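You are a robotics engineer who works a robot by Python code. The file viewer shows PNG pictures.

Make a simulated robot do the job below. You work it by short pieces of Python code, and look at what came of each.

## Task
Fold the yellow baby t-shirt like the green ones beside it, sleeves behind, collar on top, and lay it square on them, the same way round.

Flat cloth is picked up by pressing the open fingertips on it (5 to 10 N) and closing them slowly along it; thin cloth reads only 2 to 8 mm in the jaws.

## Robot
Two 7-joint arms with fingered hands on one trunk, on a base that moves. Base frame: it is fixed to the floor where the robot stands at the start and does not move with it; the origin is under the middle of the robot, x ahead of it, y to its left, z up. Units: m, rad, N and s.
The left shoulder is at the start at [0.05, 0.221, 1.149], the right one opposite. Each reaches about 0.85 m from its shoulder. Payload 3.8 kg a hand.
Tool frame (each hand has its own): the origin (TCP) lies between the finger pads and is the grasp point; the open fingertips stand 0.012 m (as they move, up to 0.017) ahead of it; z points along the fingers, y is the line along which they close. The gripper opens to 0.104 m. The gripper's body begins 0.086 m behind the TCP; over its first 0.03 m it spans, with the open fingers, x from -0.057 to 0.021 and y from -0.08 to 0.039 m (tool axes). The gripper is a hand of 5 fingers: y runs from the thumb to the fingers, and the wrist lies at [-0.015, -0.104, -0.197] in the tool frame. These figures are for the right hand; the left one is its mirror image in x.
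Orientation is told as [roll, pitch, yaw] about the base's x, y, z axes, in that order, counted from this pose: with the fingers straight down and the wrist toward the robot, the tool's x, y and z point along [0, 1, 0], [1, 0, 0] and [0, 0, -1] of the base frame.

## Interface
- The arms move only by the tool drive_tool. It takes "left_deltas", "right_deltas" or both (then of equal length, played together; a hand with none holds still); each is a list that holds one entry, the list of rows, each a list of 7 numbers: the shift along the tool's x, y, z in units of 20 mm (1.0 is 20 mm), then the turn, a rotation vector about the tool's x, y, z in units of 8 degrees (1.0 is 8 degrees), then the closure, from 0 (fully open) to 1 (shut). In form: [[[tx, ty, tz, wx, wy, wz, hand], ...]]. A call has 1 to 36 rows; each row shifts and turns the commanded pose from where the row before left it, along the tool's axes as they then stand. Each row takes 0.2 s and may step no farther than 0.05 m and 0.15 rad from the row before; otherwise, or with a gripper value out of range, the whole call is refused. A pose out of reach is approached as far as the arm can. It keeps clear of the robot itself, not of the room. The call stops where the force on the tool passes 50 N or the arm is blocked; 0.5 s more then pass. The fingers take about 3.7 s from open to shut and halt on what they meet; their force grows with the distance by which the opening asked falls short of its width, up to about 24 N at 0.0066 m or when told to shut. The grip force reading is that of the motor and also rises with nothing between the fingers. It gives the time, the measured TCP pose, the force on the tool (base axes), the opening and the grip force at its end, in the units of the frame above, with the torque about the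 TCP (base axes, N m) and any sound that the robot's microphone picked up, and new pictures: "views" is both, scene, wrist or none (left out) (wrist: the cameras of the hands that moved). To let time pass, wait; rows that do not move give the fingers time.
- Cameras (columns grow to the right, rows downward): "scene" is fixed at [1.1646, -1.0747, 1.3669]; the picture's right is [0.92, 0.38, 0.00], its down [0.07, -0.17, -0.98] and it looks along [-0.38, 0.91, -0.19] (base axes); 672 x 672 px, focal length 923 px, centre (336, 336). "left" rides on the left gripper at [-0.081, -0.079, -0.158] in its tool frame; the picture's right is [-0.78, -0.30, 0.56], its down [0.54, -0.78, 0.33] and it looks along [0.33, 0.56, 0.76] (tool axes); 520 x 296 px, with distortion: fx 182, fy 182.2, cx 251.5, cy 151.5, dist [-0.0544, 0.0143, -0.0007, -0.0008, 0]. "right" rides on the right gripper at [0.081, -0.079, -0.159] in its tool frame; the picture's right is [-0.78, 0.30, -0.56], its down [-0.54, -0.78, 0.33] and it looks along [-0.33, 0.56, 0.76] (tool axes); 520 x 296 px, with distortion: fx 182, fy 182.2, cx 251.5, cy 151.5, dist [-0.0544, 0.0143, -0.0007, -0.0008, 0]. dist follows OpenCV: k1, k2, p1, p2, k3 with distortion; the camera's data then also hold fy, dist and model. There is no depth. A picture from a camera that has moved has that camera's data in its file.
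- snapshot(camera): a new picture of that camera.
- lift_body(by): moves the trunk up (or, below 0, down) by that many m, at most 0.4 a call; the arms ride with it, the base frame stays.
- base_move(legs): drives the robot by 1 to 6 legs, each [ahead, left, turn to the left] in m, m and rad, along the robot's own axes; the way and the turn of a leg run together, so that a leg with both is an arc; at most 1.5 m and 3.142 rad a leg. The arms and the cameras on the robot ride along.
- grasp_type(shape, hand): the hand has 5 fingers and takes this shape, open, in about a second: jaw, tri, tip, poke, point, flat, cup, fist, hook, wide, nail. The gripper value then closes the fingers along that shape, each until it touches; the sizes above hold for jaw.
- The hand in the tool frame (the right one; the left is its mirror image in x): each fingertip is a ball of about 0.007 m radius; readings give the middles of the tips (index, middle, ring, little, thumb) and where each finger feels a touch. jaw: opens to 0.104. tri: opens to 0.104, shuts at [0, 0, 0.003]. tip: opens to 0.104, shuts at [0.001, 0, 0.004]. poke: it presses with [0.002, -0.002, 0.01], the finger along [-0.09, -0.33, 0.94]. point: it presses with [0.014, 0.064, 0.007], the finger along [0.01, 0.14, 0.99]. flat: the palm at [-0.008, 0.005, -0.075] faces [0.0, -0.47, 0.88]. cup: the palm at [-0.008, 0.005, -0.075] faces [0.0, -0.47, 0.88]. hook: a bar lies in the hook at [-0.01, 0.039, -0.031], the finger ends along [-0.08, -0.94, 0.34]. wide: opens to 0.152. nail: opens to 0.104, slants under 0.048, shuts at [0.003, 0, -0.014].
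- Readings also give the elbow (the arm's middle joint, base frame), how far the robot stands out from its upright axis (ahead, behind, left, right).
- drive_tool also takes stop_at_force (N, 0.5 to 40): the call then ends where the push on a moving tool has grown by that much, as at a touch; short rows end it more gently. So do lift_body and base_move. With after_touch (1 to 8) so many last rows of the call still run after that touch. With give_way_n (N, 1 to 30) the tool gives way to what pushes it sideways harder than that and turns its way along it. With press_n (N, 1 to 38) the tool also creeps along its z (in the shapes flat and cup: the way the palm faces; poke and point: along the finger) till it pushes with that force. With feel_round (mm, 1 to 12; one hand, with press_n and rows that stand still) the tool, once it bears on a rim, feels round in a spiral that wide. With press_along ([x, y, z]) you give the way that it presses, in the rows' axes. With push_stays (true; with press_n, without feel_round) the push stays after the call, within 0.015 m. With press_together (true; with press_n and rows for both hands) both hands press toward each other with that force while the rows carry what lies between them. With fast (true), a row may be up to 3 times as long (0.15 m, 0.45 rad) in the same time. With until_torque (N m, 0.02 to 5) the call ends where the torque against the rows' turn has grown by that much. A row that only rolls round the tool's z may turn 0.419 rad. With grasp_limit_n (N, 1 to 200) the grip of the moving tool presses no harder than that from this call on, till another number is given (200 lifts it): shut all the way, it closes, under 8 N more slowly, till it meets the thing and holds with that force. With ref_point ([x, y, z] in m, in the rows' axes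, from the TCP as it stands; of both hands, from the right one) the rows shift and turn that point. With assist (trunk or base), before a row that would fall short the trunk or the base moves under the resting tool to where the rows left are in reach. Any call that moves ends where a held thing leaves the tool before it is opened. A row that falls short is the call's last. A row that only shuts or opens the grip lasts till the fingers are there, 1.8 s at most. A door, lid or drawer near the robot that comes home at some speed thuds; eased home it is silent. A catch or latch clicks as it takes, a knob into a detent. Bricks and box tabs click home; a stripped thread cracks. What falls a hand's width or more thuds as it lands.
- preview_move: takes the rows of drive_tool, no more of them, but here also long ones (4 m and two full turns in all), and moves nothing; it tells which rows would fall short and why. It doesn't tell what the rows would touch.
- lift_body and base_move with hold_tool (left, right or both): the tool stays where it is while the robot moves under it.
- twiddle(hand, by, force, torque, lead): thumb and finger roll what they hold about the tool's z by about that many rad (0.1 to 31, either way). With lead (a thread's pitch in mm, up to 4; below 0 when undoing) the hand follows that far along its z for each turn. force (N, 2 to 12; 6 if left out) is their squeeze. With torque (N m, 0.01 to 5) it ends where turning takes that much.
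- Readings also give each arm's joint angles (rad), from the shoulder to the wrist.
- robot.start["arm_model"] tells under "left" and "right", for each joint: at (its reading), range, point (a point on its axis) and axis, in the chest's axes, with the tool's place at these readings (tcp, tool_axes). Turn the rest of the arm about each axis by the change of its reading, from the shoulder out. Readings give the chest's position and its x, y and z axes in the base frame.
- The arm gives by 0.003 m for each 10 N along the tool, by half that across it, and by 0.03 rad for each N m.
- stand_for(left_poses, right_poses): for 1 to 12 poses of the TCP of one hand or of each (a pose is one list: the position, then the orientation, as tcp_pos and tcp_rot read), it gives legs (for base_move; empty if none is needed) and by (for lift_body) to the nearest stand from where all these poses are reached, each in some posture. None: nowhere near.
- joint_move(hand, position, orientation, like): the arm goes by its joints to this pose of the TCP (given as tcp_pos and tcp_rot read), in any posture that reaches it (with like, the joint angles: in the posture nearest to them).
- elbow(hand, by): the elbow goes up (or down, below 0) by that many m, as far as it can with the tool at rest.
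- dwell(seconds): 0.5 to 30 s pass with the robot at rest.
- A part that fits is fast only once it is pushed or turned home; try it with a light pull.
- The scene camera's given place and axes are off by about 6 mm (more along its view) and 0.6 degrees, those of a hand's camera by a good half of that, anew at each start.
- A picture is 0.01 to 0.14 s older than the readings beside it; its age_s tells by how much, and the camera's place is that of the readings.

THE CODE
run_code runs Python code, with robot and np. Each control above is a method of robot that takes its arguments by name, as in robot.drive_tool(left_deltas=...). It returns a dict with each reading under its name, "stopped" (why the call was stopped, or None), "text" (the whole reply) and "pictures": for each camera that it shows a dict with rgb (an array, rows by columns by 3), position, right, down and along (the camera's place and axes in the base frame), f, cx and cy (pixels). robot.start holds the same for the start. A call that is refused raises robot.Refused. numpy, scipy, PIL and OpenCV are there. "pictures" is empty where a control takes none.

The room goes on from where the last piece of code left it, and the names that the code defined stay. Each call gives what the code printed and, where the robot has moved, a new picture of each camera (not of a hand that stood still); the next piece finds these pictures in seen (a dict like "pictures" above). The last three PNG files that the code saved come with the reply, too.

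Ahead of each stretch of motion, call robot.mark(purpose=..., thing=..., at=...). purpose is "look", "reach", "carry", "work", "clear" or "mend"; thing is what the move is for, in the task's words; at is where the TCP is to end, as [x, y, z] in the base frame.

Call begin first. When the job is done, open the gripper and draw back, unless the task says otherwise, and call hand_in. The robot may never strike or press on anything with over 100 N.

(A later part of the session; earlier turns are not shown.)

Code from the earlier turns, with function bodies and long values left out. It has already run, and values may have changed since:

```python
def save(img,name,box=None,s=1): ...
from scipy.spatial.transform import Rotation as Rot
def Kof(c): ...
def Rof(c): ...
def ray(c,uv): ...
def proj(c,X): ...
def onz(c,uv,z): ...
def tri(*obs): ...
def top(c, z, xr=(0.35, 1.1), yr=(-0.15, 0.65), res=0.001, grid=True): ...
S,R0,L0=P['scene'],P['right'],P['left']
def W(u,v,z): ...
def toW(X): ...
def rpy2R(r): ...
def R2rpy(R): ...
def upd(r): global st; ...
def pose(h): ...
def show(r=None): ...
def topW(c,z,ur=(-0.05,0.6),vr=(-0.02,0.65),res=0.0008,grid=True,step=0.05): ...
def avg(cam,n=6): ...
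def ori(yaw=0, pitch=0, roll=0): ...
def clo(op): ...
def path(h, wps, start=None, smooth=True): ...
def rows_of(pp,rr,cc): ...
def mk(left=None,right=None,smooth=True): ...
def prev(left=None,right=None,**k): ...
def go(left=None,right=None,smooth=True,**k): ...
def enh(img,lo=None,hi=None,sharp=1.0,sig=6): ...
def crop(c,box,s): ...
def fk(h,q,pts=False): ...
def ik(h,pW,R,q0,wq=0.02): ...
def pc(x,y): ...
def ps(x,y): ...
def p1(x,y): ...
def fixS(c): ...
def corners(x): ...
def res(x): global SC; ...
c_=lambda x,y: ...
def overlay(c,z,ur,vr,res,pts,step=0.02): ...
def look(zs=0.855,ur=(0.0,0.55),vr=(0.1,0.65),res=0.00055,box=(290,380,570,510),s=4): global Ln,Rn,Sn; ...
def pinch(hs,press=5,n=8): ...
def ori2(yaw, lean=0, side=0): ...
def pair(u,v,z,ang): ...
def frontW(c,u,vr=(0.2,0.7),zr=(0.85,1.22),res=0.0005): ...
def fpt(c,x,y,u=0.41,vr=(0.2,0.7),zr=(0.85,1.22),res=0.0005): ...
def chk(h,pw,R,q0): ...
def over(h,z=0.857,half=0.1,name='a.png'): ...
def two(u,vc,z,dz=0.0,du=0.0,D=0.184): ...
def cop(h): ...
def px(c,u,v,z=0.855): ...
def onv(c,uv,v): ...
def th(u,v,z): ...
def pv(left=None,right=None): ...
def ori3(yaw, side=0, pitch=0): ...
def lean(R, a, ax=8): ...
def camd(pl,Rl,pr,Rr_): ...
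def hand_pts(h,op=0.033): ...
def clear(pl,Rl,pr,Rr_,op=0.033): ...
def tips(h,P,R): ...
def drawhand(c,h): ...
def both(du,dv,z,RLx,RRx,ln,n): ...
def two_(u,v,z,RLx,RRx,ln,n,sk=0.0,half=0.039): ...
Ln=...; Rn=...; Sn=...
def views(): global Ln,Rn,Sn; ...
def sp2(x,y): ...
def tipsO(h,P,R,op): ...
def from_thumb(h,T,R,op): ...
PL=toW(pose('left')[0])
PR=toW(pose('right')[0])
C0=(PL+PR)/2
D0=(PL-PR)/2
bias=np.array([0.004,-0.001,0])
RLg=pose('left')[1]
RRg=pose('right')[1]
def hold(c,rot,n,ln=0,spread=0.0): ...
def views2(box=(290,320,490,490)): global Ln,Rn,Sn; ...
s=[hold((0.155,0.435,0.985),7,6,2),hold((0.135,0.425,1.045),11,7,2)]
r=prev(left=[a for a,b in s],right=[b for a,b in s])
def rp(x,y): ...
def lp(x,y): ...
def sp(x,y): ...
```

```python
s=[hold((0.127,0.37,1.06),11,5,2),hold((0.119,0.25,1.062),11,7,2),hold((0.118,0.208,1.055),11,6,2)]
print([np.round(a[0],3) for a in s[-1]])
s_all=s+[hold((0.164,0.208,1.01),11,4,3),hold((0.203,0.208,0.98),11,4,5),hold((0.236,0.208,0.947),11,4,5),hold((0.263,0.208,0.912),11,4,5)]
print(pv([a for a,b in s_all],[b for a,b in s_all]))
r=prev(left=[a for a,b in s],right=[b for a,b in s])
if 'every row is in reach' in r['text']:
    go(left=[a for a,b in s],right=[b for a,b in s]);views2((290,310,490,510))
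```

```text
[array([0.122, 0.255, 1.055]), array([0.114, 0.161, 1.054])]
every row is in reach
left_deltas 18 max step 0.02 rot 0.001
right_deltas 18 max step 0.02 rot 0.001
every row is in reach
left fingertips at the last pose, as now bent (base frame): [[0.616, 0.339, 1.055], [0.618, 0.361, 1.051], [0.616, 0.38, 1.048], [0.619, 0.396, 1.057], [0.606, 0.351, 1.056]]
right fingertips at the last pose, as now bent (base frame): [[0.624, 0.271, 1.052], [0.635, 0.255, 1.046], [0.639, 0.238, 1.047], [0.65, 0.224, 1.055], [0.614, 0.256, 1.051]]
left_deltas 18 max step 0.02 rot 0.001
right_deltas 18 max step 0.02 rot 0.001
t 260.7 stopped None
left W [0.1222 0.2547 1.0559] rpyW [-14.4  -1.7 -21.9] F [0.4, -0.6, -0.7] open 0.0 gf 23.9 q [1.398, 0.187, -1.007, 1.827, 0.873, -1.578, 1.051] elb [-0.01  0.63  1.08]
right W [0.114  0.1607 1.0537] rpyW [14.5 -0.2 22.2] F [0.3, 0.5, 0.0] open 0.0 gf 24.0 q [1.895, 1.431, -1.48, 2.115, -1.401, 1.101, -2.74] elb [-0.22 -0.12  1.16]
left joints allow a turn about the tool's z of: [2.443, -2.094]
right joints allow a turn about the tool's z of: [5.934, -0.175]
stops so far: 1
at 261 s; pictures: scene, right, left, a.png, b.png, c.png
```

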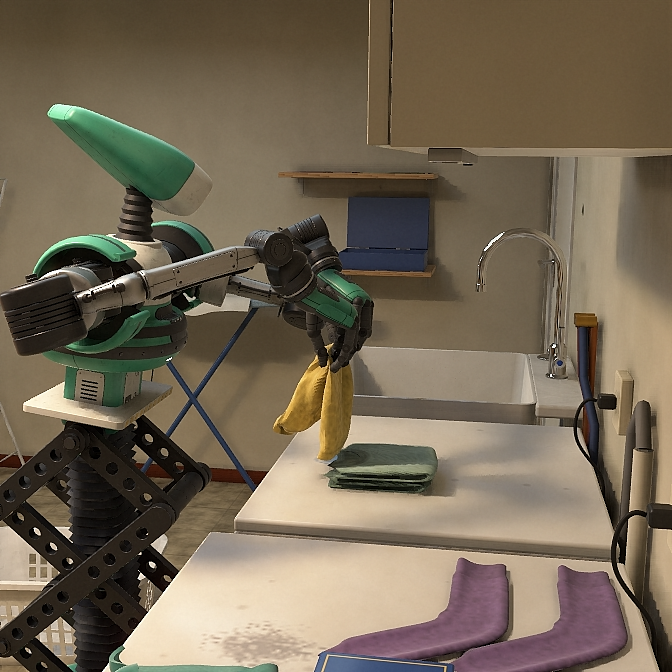

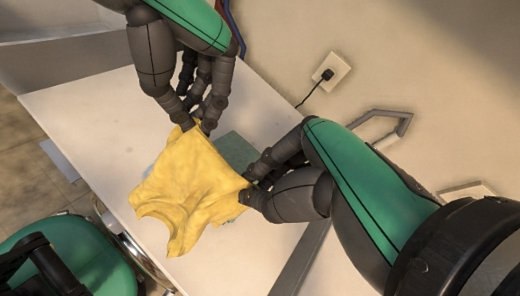

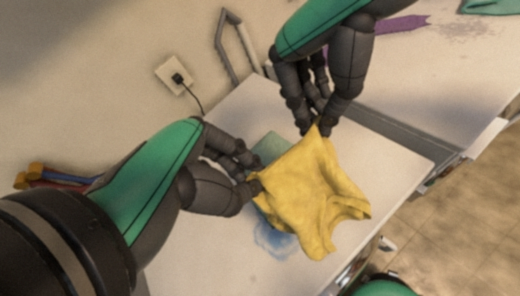

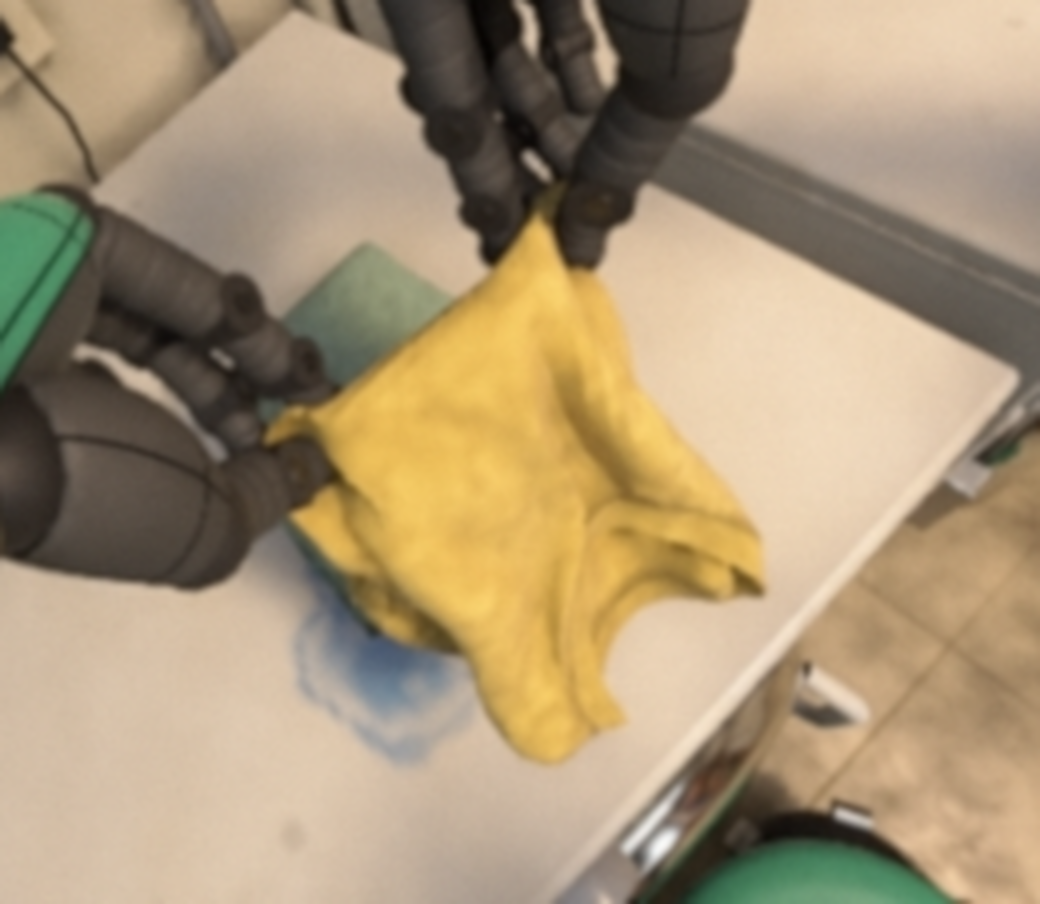

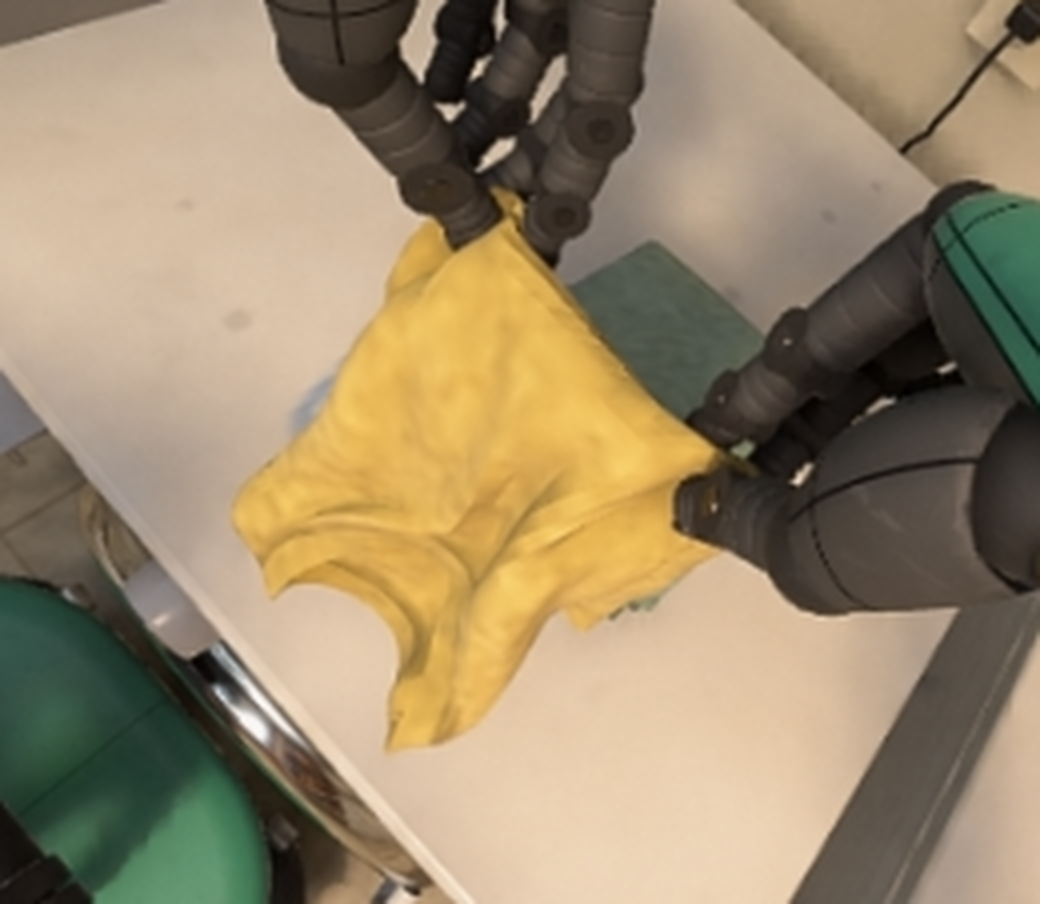

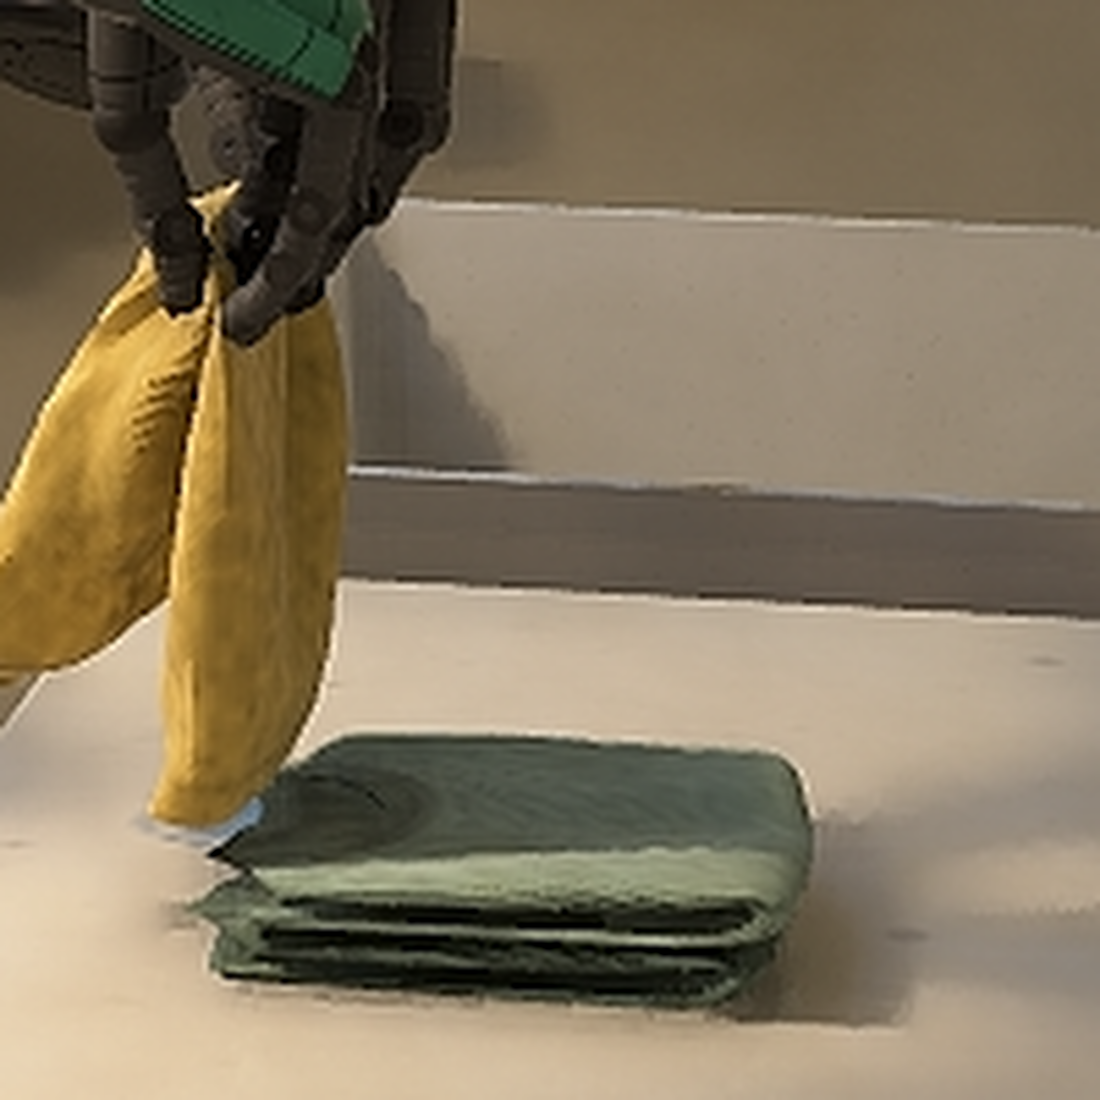

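```python
save(np.hstack([topW(Ln,0.882,(0.05,0.33),(0.09,0.33),0.00035,step=0.02),topW(Rn,0.882,(0.05,0.33),(0.09,0.33),0.00035,step=0.02)]),'a.png')
X,e=tri((Rn,rp(652,240)),(R0,px(R0,0.271,0.276,0.888)));print(toW(X).round(3),e)
for z in (0.875,0.882,0.888): print(z,toW(onz(Rn,rp(652,240),z)).round(3),toW(onz(Ln,lp(365,243),z)).round(3))
def sp(x,y): return (290+x/5.5,310+y/5.5)
print(onv(Sn,sp(155,818),0.147),onv(Sn,sp(215,826),0.16),onv(Sn,sp(285,765),0.25),onv(Sn,sp(210,853),0.165),onv(Sn,sp(212,300),0.16))
```

```text
[0.263 0.27  0.896] [0.003, 0.003]
0.875 [0.278 0.273 0.875] [0.291 0.137 0.875]
0.882 [0.273 0.271 0.882] [0.286 0.139 0.882]
0.888 [0.269 0.269 0.888] [0.282 0.141 0.888]
[0.1   0.147 0.894] [0.115 0.16  0.888] [0.123 0.25  0.879] [0.113 0.165 0.878] [0.113 0.16  1.047]
at 261 s; pictures: a.png
```

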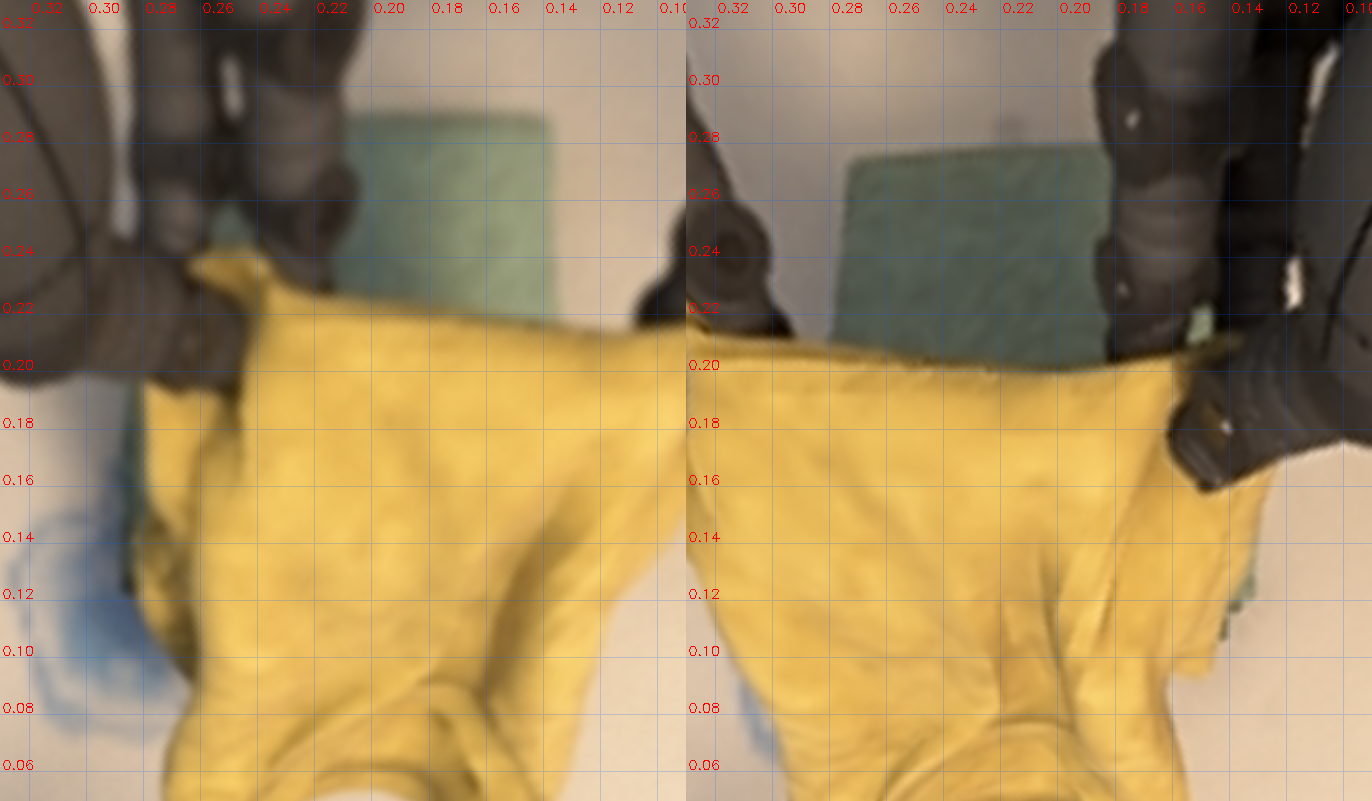

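```python
s=[hold((0.122,0.208,1.040),11.5,3,2),hold((0.158,0.208,1.013),12,5,3),hold((0.200,0.208,0.981),12,5,5)]
r=prev(left=[a for a,b in s],right=[b for a,b in s])
if 'every row is in reach' in r['text']:
    go(left=[a for a,b in s],right=[b for a,b in s]);views2((290,340,490,510))
```

```text
left_deltas 13 max step 0.011 rot 0.007
right_deltas 13 max step 0.011 rot 0.007
every row is in reach
left fingertips at the last pose, as now bent (base frame): [[0.695, 0.357, 0.981], [0.697, 0.38, 0.977], [0.695, 0.399, 0.975], [0.697, 0.415, 0.984], [0.685, 0.369, 0.981]]
right fingertips at the last pose, as now bent (base frame): [[0.705, 0.29, 0.979], [0.716, 0.274, 0.973], [0.72, 0.258, 0.974], [0.73, 0.243, 0.984], [0.694, 0.276, 0.978]]
left_deltas 13 max step 0.011 rot 0.007
right_deltas 13 max step 0.011 rot 0.007
t 264.4 stopped None
left W [0.2031 0.2546 0.9813] rpyW [-13.2  -3.9 -20.7] F [0.5, -0.6, -0.4] open 0.0 gf 23.7 q [1.312, 0.183, -1.08, 1.592, 0.754, -1.328, 0.904] elb [-0.01  0.63  1.05]
right W [0.197  0.1609 0.9812] rpyW [13.2 -3.6 22.9] F [-0.4, 0.7, 0.4] open 0.0 gf 24.5 q [1.766, 1.255, -1.595, 1.874, -1.497, 0.855, -2.868] elb [-0.17 -0.11  1.15]
left joints allow a turn about the tool's z of: [1.92, -1.745]
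right joints allow a turn about the tool's z of: [6.109, 0.0]
stops so far: 1
at 265 s; pictures: scene, right, left, a.png, b.png, c.png
```

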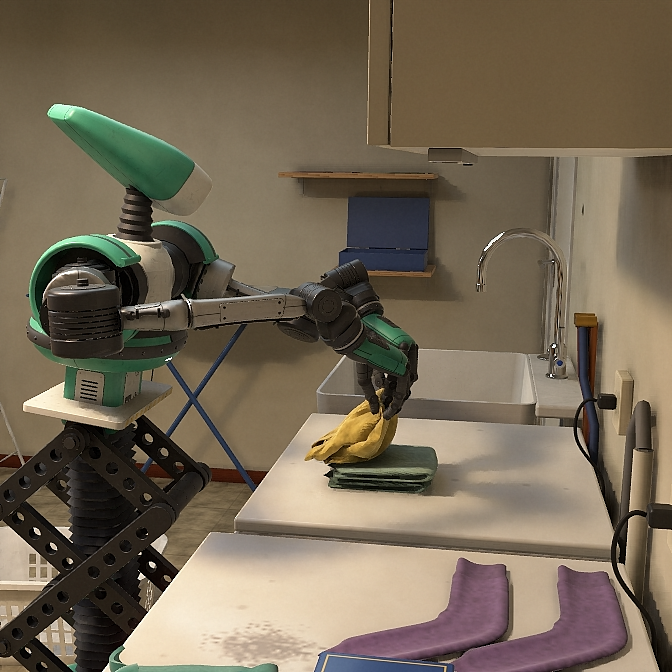

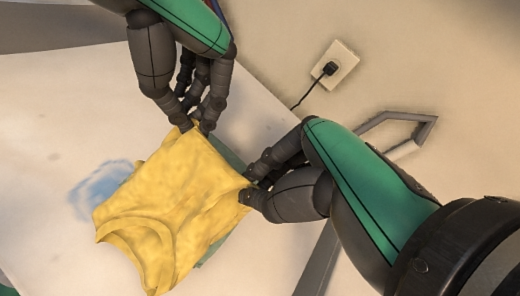

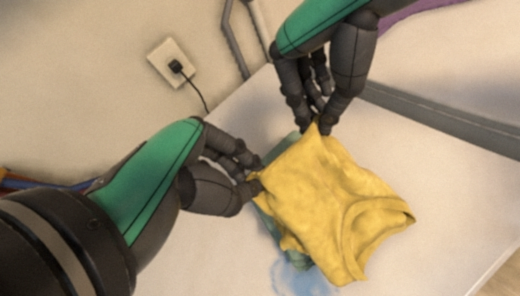

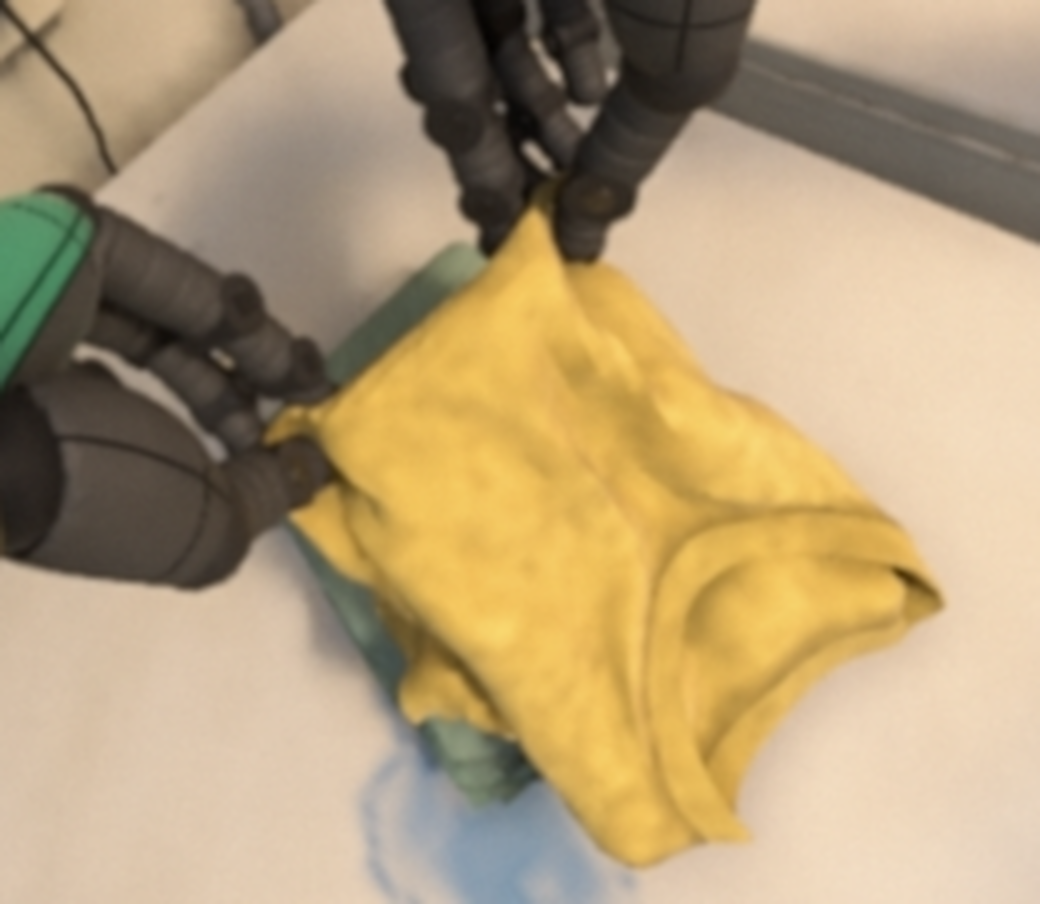

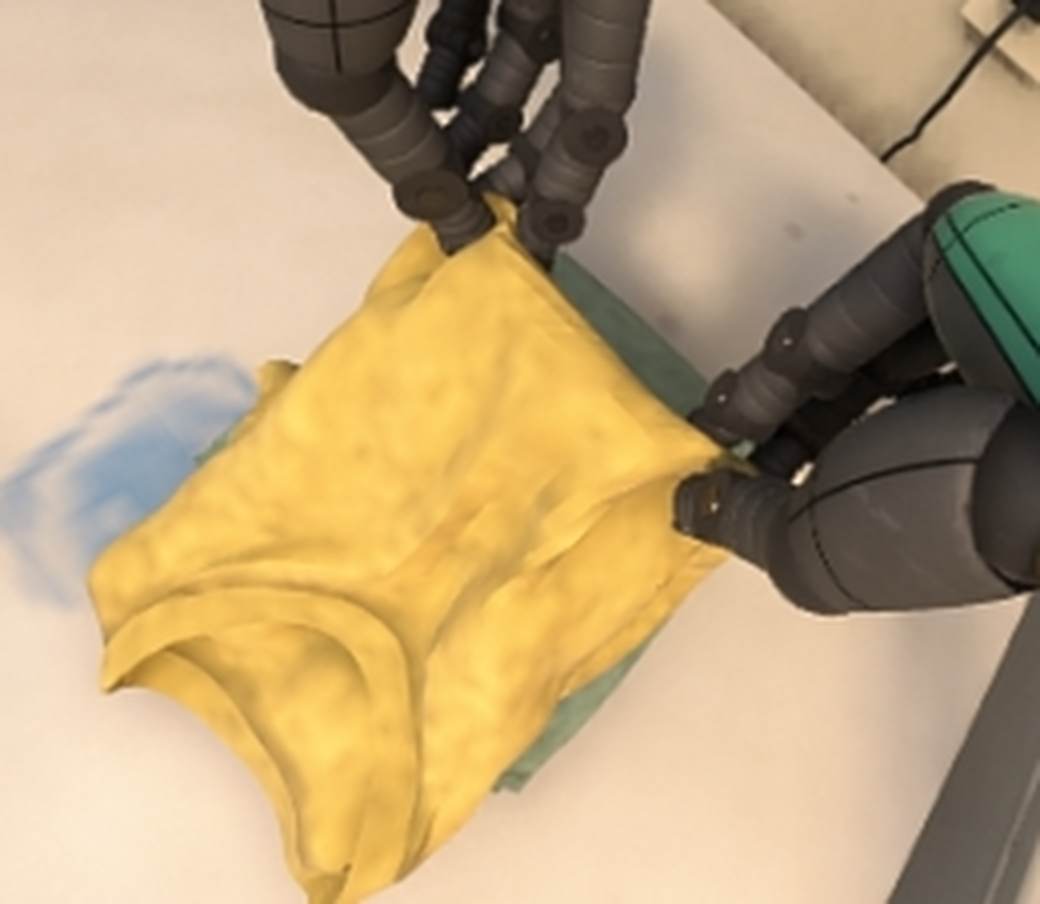

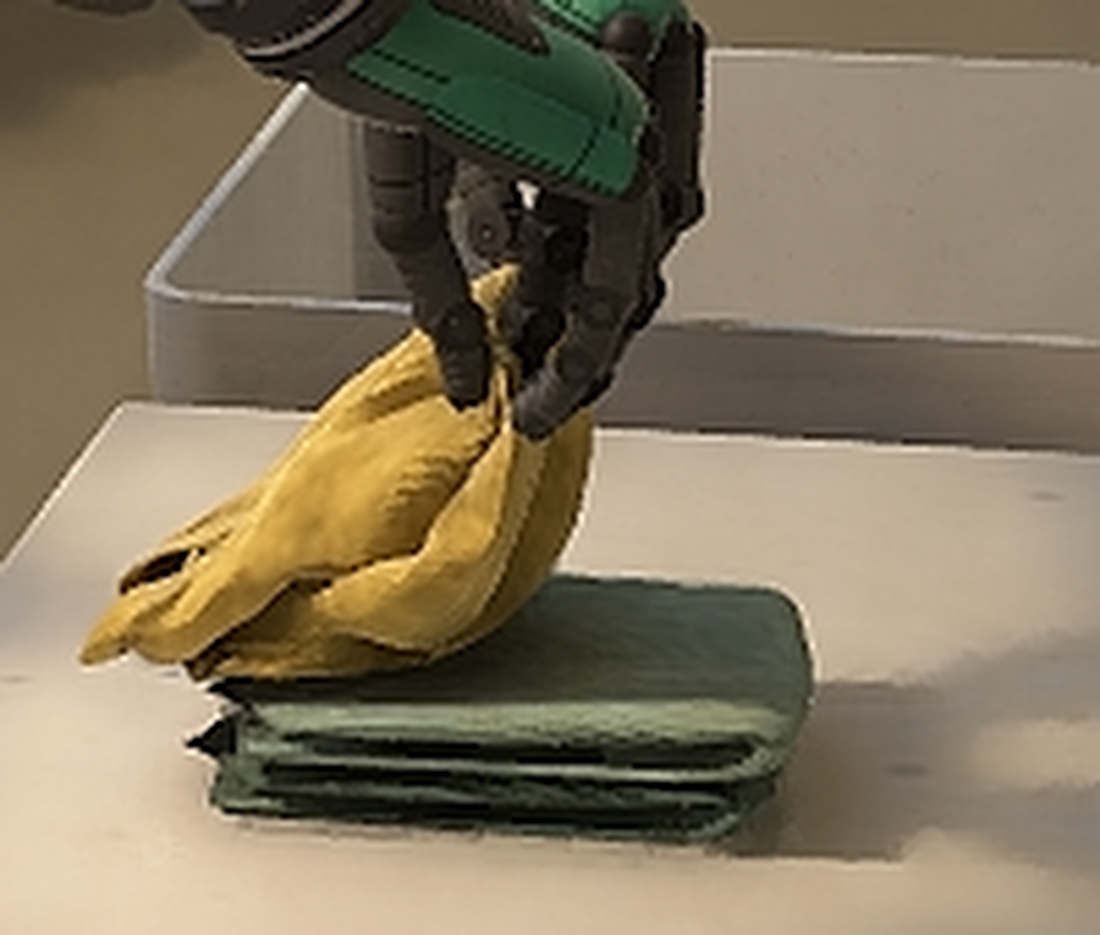

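```python
s=[hold((0.236,0.208,0.949),12,5,5),hold((0.260,0.208,0.922),12,5,5)]
r=prev(left=[a for a,b in s],right=[b for a,b in s])
if 'every row is in reach' in r['text']:
    go(left=[a for a,b in s],right=[b for a,b in s]);views2((290,360,490,510))
    save(np.hstack([topW(Ln,0.895,(0.07,0.33),(0.09,0.33),0.00035,step=0.02),topW(Rn,0.895,(0.07,0.33),(0.09,0.33),0.00035,step=0.02)]),'a.png')
    save(np.hstack([np.array(crop(Ln,(200,90,470,296),2.8)),np.array(crop(Rn,(40,90,310,296),2.8))]),'b.png')
    save(crop(Sn,(290,360,490,510),5.5),'c.png')
```

```text
left_deltas 10 max step 0.011 rot 0.002
right_deltas 10 max step 0.011 rot 0.0
every row is in reach
left fingertips at the last pose, as now bent (base frame): [[0.754, 0.371, 0.922], [0.756, 0.394, 0.919], [0.754, 0.412, 0.916], [0.757, 0.429, 0.926], [0.744, 0.383, 0.923]]
right fingertips at the last pose, as now bent (base frame): [[0.763, 0.304, 0.919], [0.774, 0.288, 0.914], [0.777, 0.272, 0.915], [0.788, 0.257, 0.924], [0.752, 0.29, 0.918]]
left_deltas 10 max step 0.011 rot 0.002
right_deltas 10 max step 0.011 rot 0.0
t 267.1 stopped None
left W [0.2632 0.2547 0.9226] rpyW [-13.3  -4.5 -20.8] F [0.3, -0.5, -0.3] open 0.0 gf 24.4 q [1.288, 0.126, -1.121, 1.312, 0.752, -1.108, 0.77] elb [-0.02  0.62  1.04]
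right W [0.2566 0.1618 0.9213] rpyW [13.4 -3.5 22.9] F [-0.1, 0.4, 0.1] open 0.0 gf 23.9 q [1.641, 1.066, -1.607, 1.597, -1.461, 0.745, -3.007] elb [-0.12 -0.08  1.14]
left joints allow a turn about the tool's z of: [1.222, -1.222]
right joints allow a turn about the tool's z of: [2.793, 0.0]
stops so far: 1
at 268 s; pictures: scene, right, left, a.png, b.png, c.png
```

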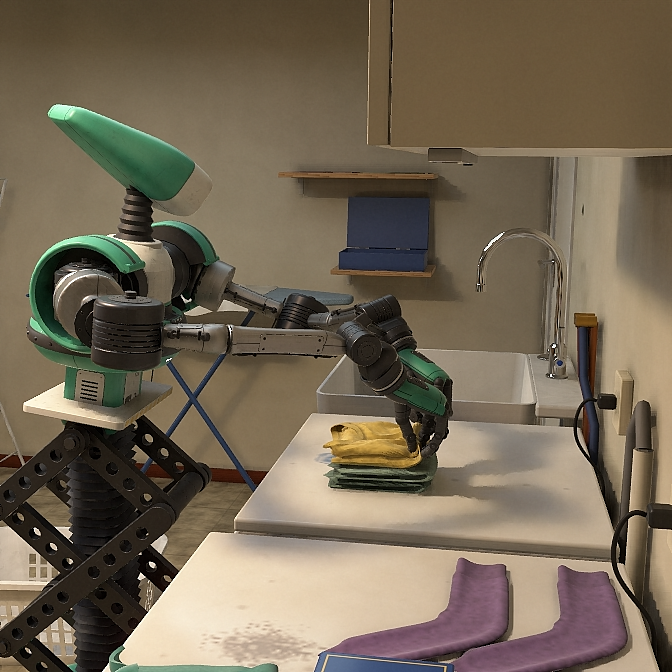

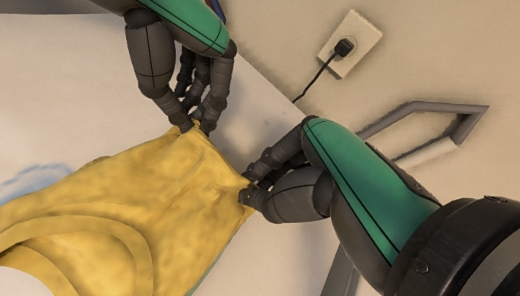

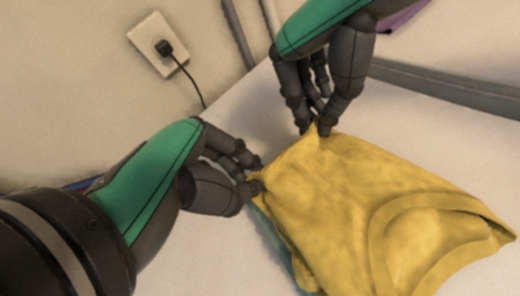

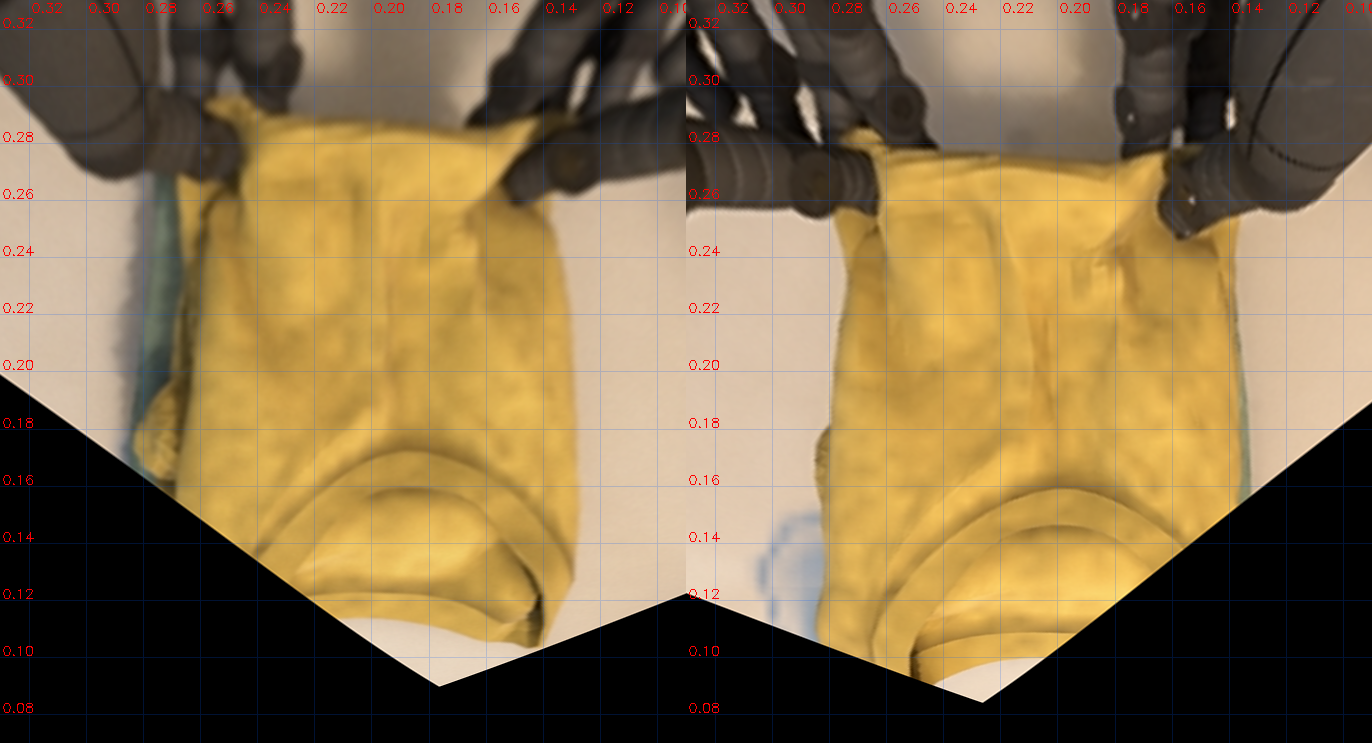

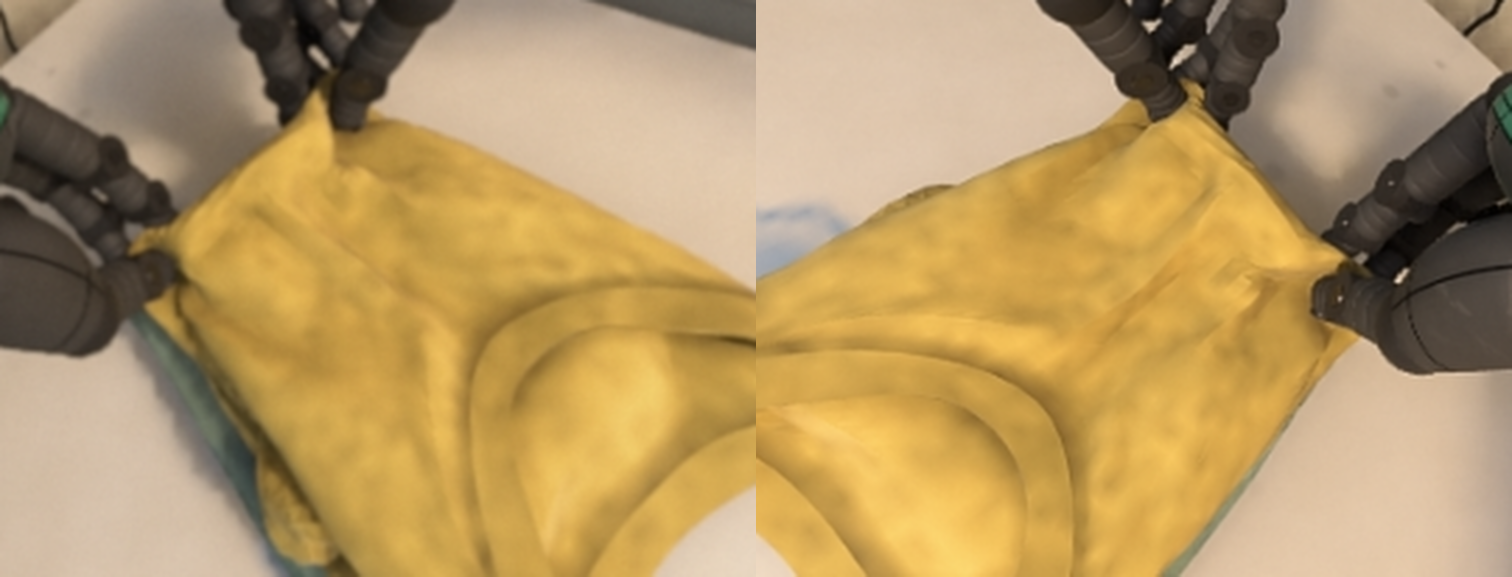

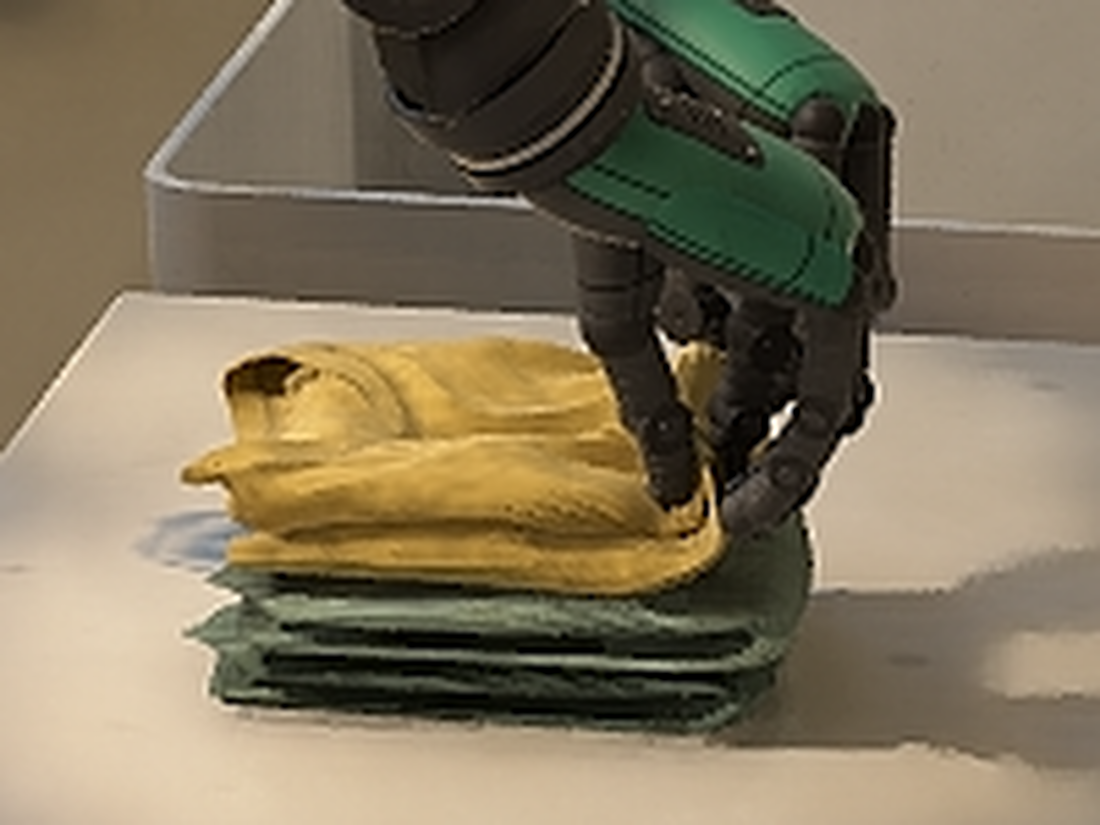

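```python
a0,b0=hold((0.264,0.208,0.914),12,3,6)
b0=(b0[0],Rot.from_euler('z',-5,degrees=True).as_matrix()@b0[1],None,3)
A=np.array(a0[0]);B=np.array(b0[0])
Rb2=Rot.from_euler('z',-4,degrees=True).as_matrix()@b0[1]
wl=[(tuple(A+[.009,-.002,.003]),a0[1],clo(0.02),5),(tuple(A+[.008,.004,.04]),a0[1],clo(0.032),4),((0.22,0.35,1.03),ori3(-15,-6,0),clo(0.06),8)]
wr=[(tuple(B+[.009,.002,.003]),Rb2,clo(0.02),5),(tuple(B+[.008,-.004,.04]),Rb2,clo(0.032),4),((0.21,0.07,1.03),ori3(8,6,0),clo(0.06),8)]
r=prev(left=[a0]+wl,right=[b0]+wr)
if 'every row is in reach' in r['text']:
    go(left=[a0],right=[b0])
    robot.mark(purpose='clear',thing='folded yellow t-shirt on the green stack',at=W(0.21,0.07,1.03).tolist())
    go(left=wl,right=wr)
    look(zs=0.90,ur=(0.05,0.33),vr=(0.07,0.35),res=0.00028,box=(300,400,460,510),s=7)
```

```text
left_deltas 20 max step 0.023 rot 0.023
right_deltas 20 max step 0.023 rot 0.03
every row is in reach
left fingertips at the last pose, as now bent (base frame): [[0.691, 0.455, 1.027], [0.691, 0.478, 1.027], [0.687, 0.496, 1.027], [0.688, 0.512, 1.038], [0.681, 0.466, 1.03]]
right fingertips at the last pose, as now bent (base frame): [[0.74, 0.203, 1.026], [0.746, 0.184, 1.023], [0.746, 0.168, 1.027], [0.753, 0.153, 1.038], [0.726, 0.192, 1.027]]
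left_deltas 3 max step 0.003 rot 0.005
right_deltas 3 max step 0.003 rot 0.03
t 268.6 stopped None
left W [0.2676 0.2548 0.9154] rpyW [-12.8  -5.4 -20.9] F [0.0, -0.5, 0.1] open 0.0 gf 24.1 q [1.278, 0.122, -1.129, 1.293, 0.733, -1.079, 0.763] elb [-0.02  0.61  1.04]
right W [0.2602 0.1615 0.9142] rpyW [12.8 -4.5 17.7] F [-0.1, 0.5, 0.4] open 0.0 gf 23.9 q [1.674, 1.075, -1.677, 1.641, -1.593, 0.679, -2.82] elb [-0.13 -0.08  1.14]
left joints allow a turn about the tool's z of: [1.222, -1.222]
right joints allow a turn about the tool's z of: [2.793, 0.0]
stops so far: 1
left_deltas 17 max step 0.023 rot 0.023
right_deltas 17 max step 0.023 rot 0.022
t 272.5 stopped None
left W [0.2197 0.3498 1.0298] rpyW [ -6.3  -0.4 -15. ] F [0.6, -0.1, -0.6] open 0.0589 gf 0.0 q [1.422, 0.33, -1.014, 1.651, 0.862, -1.536, 0.859] elb [-0.01  0.68  1.08]
right W [0.2098 0.07   1.0297] rpyW [ 6.1 -0.1  8.1] F [0.0, -0.1, 0.2] open 0.0591 gf 0.1 q [1.894, 1.304, -1.566, 1.801, -1.634, 1.098, -2.719] elb [-0.19 -0.11  1.17]
left joints allow a turn about the tool's z of: [1.92, -1.92]
right joints allow a turn about the tool's z of: [2.793, -0.175]
stops so far: 1
at 272 s; pictures: scene, right, left, a.png, b.png, c.png
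```

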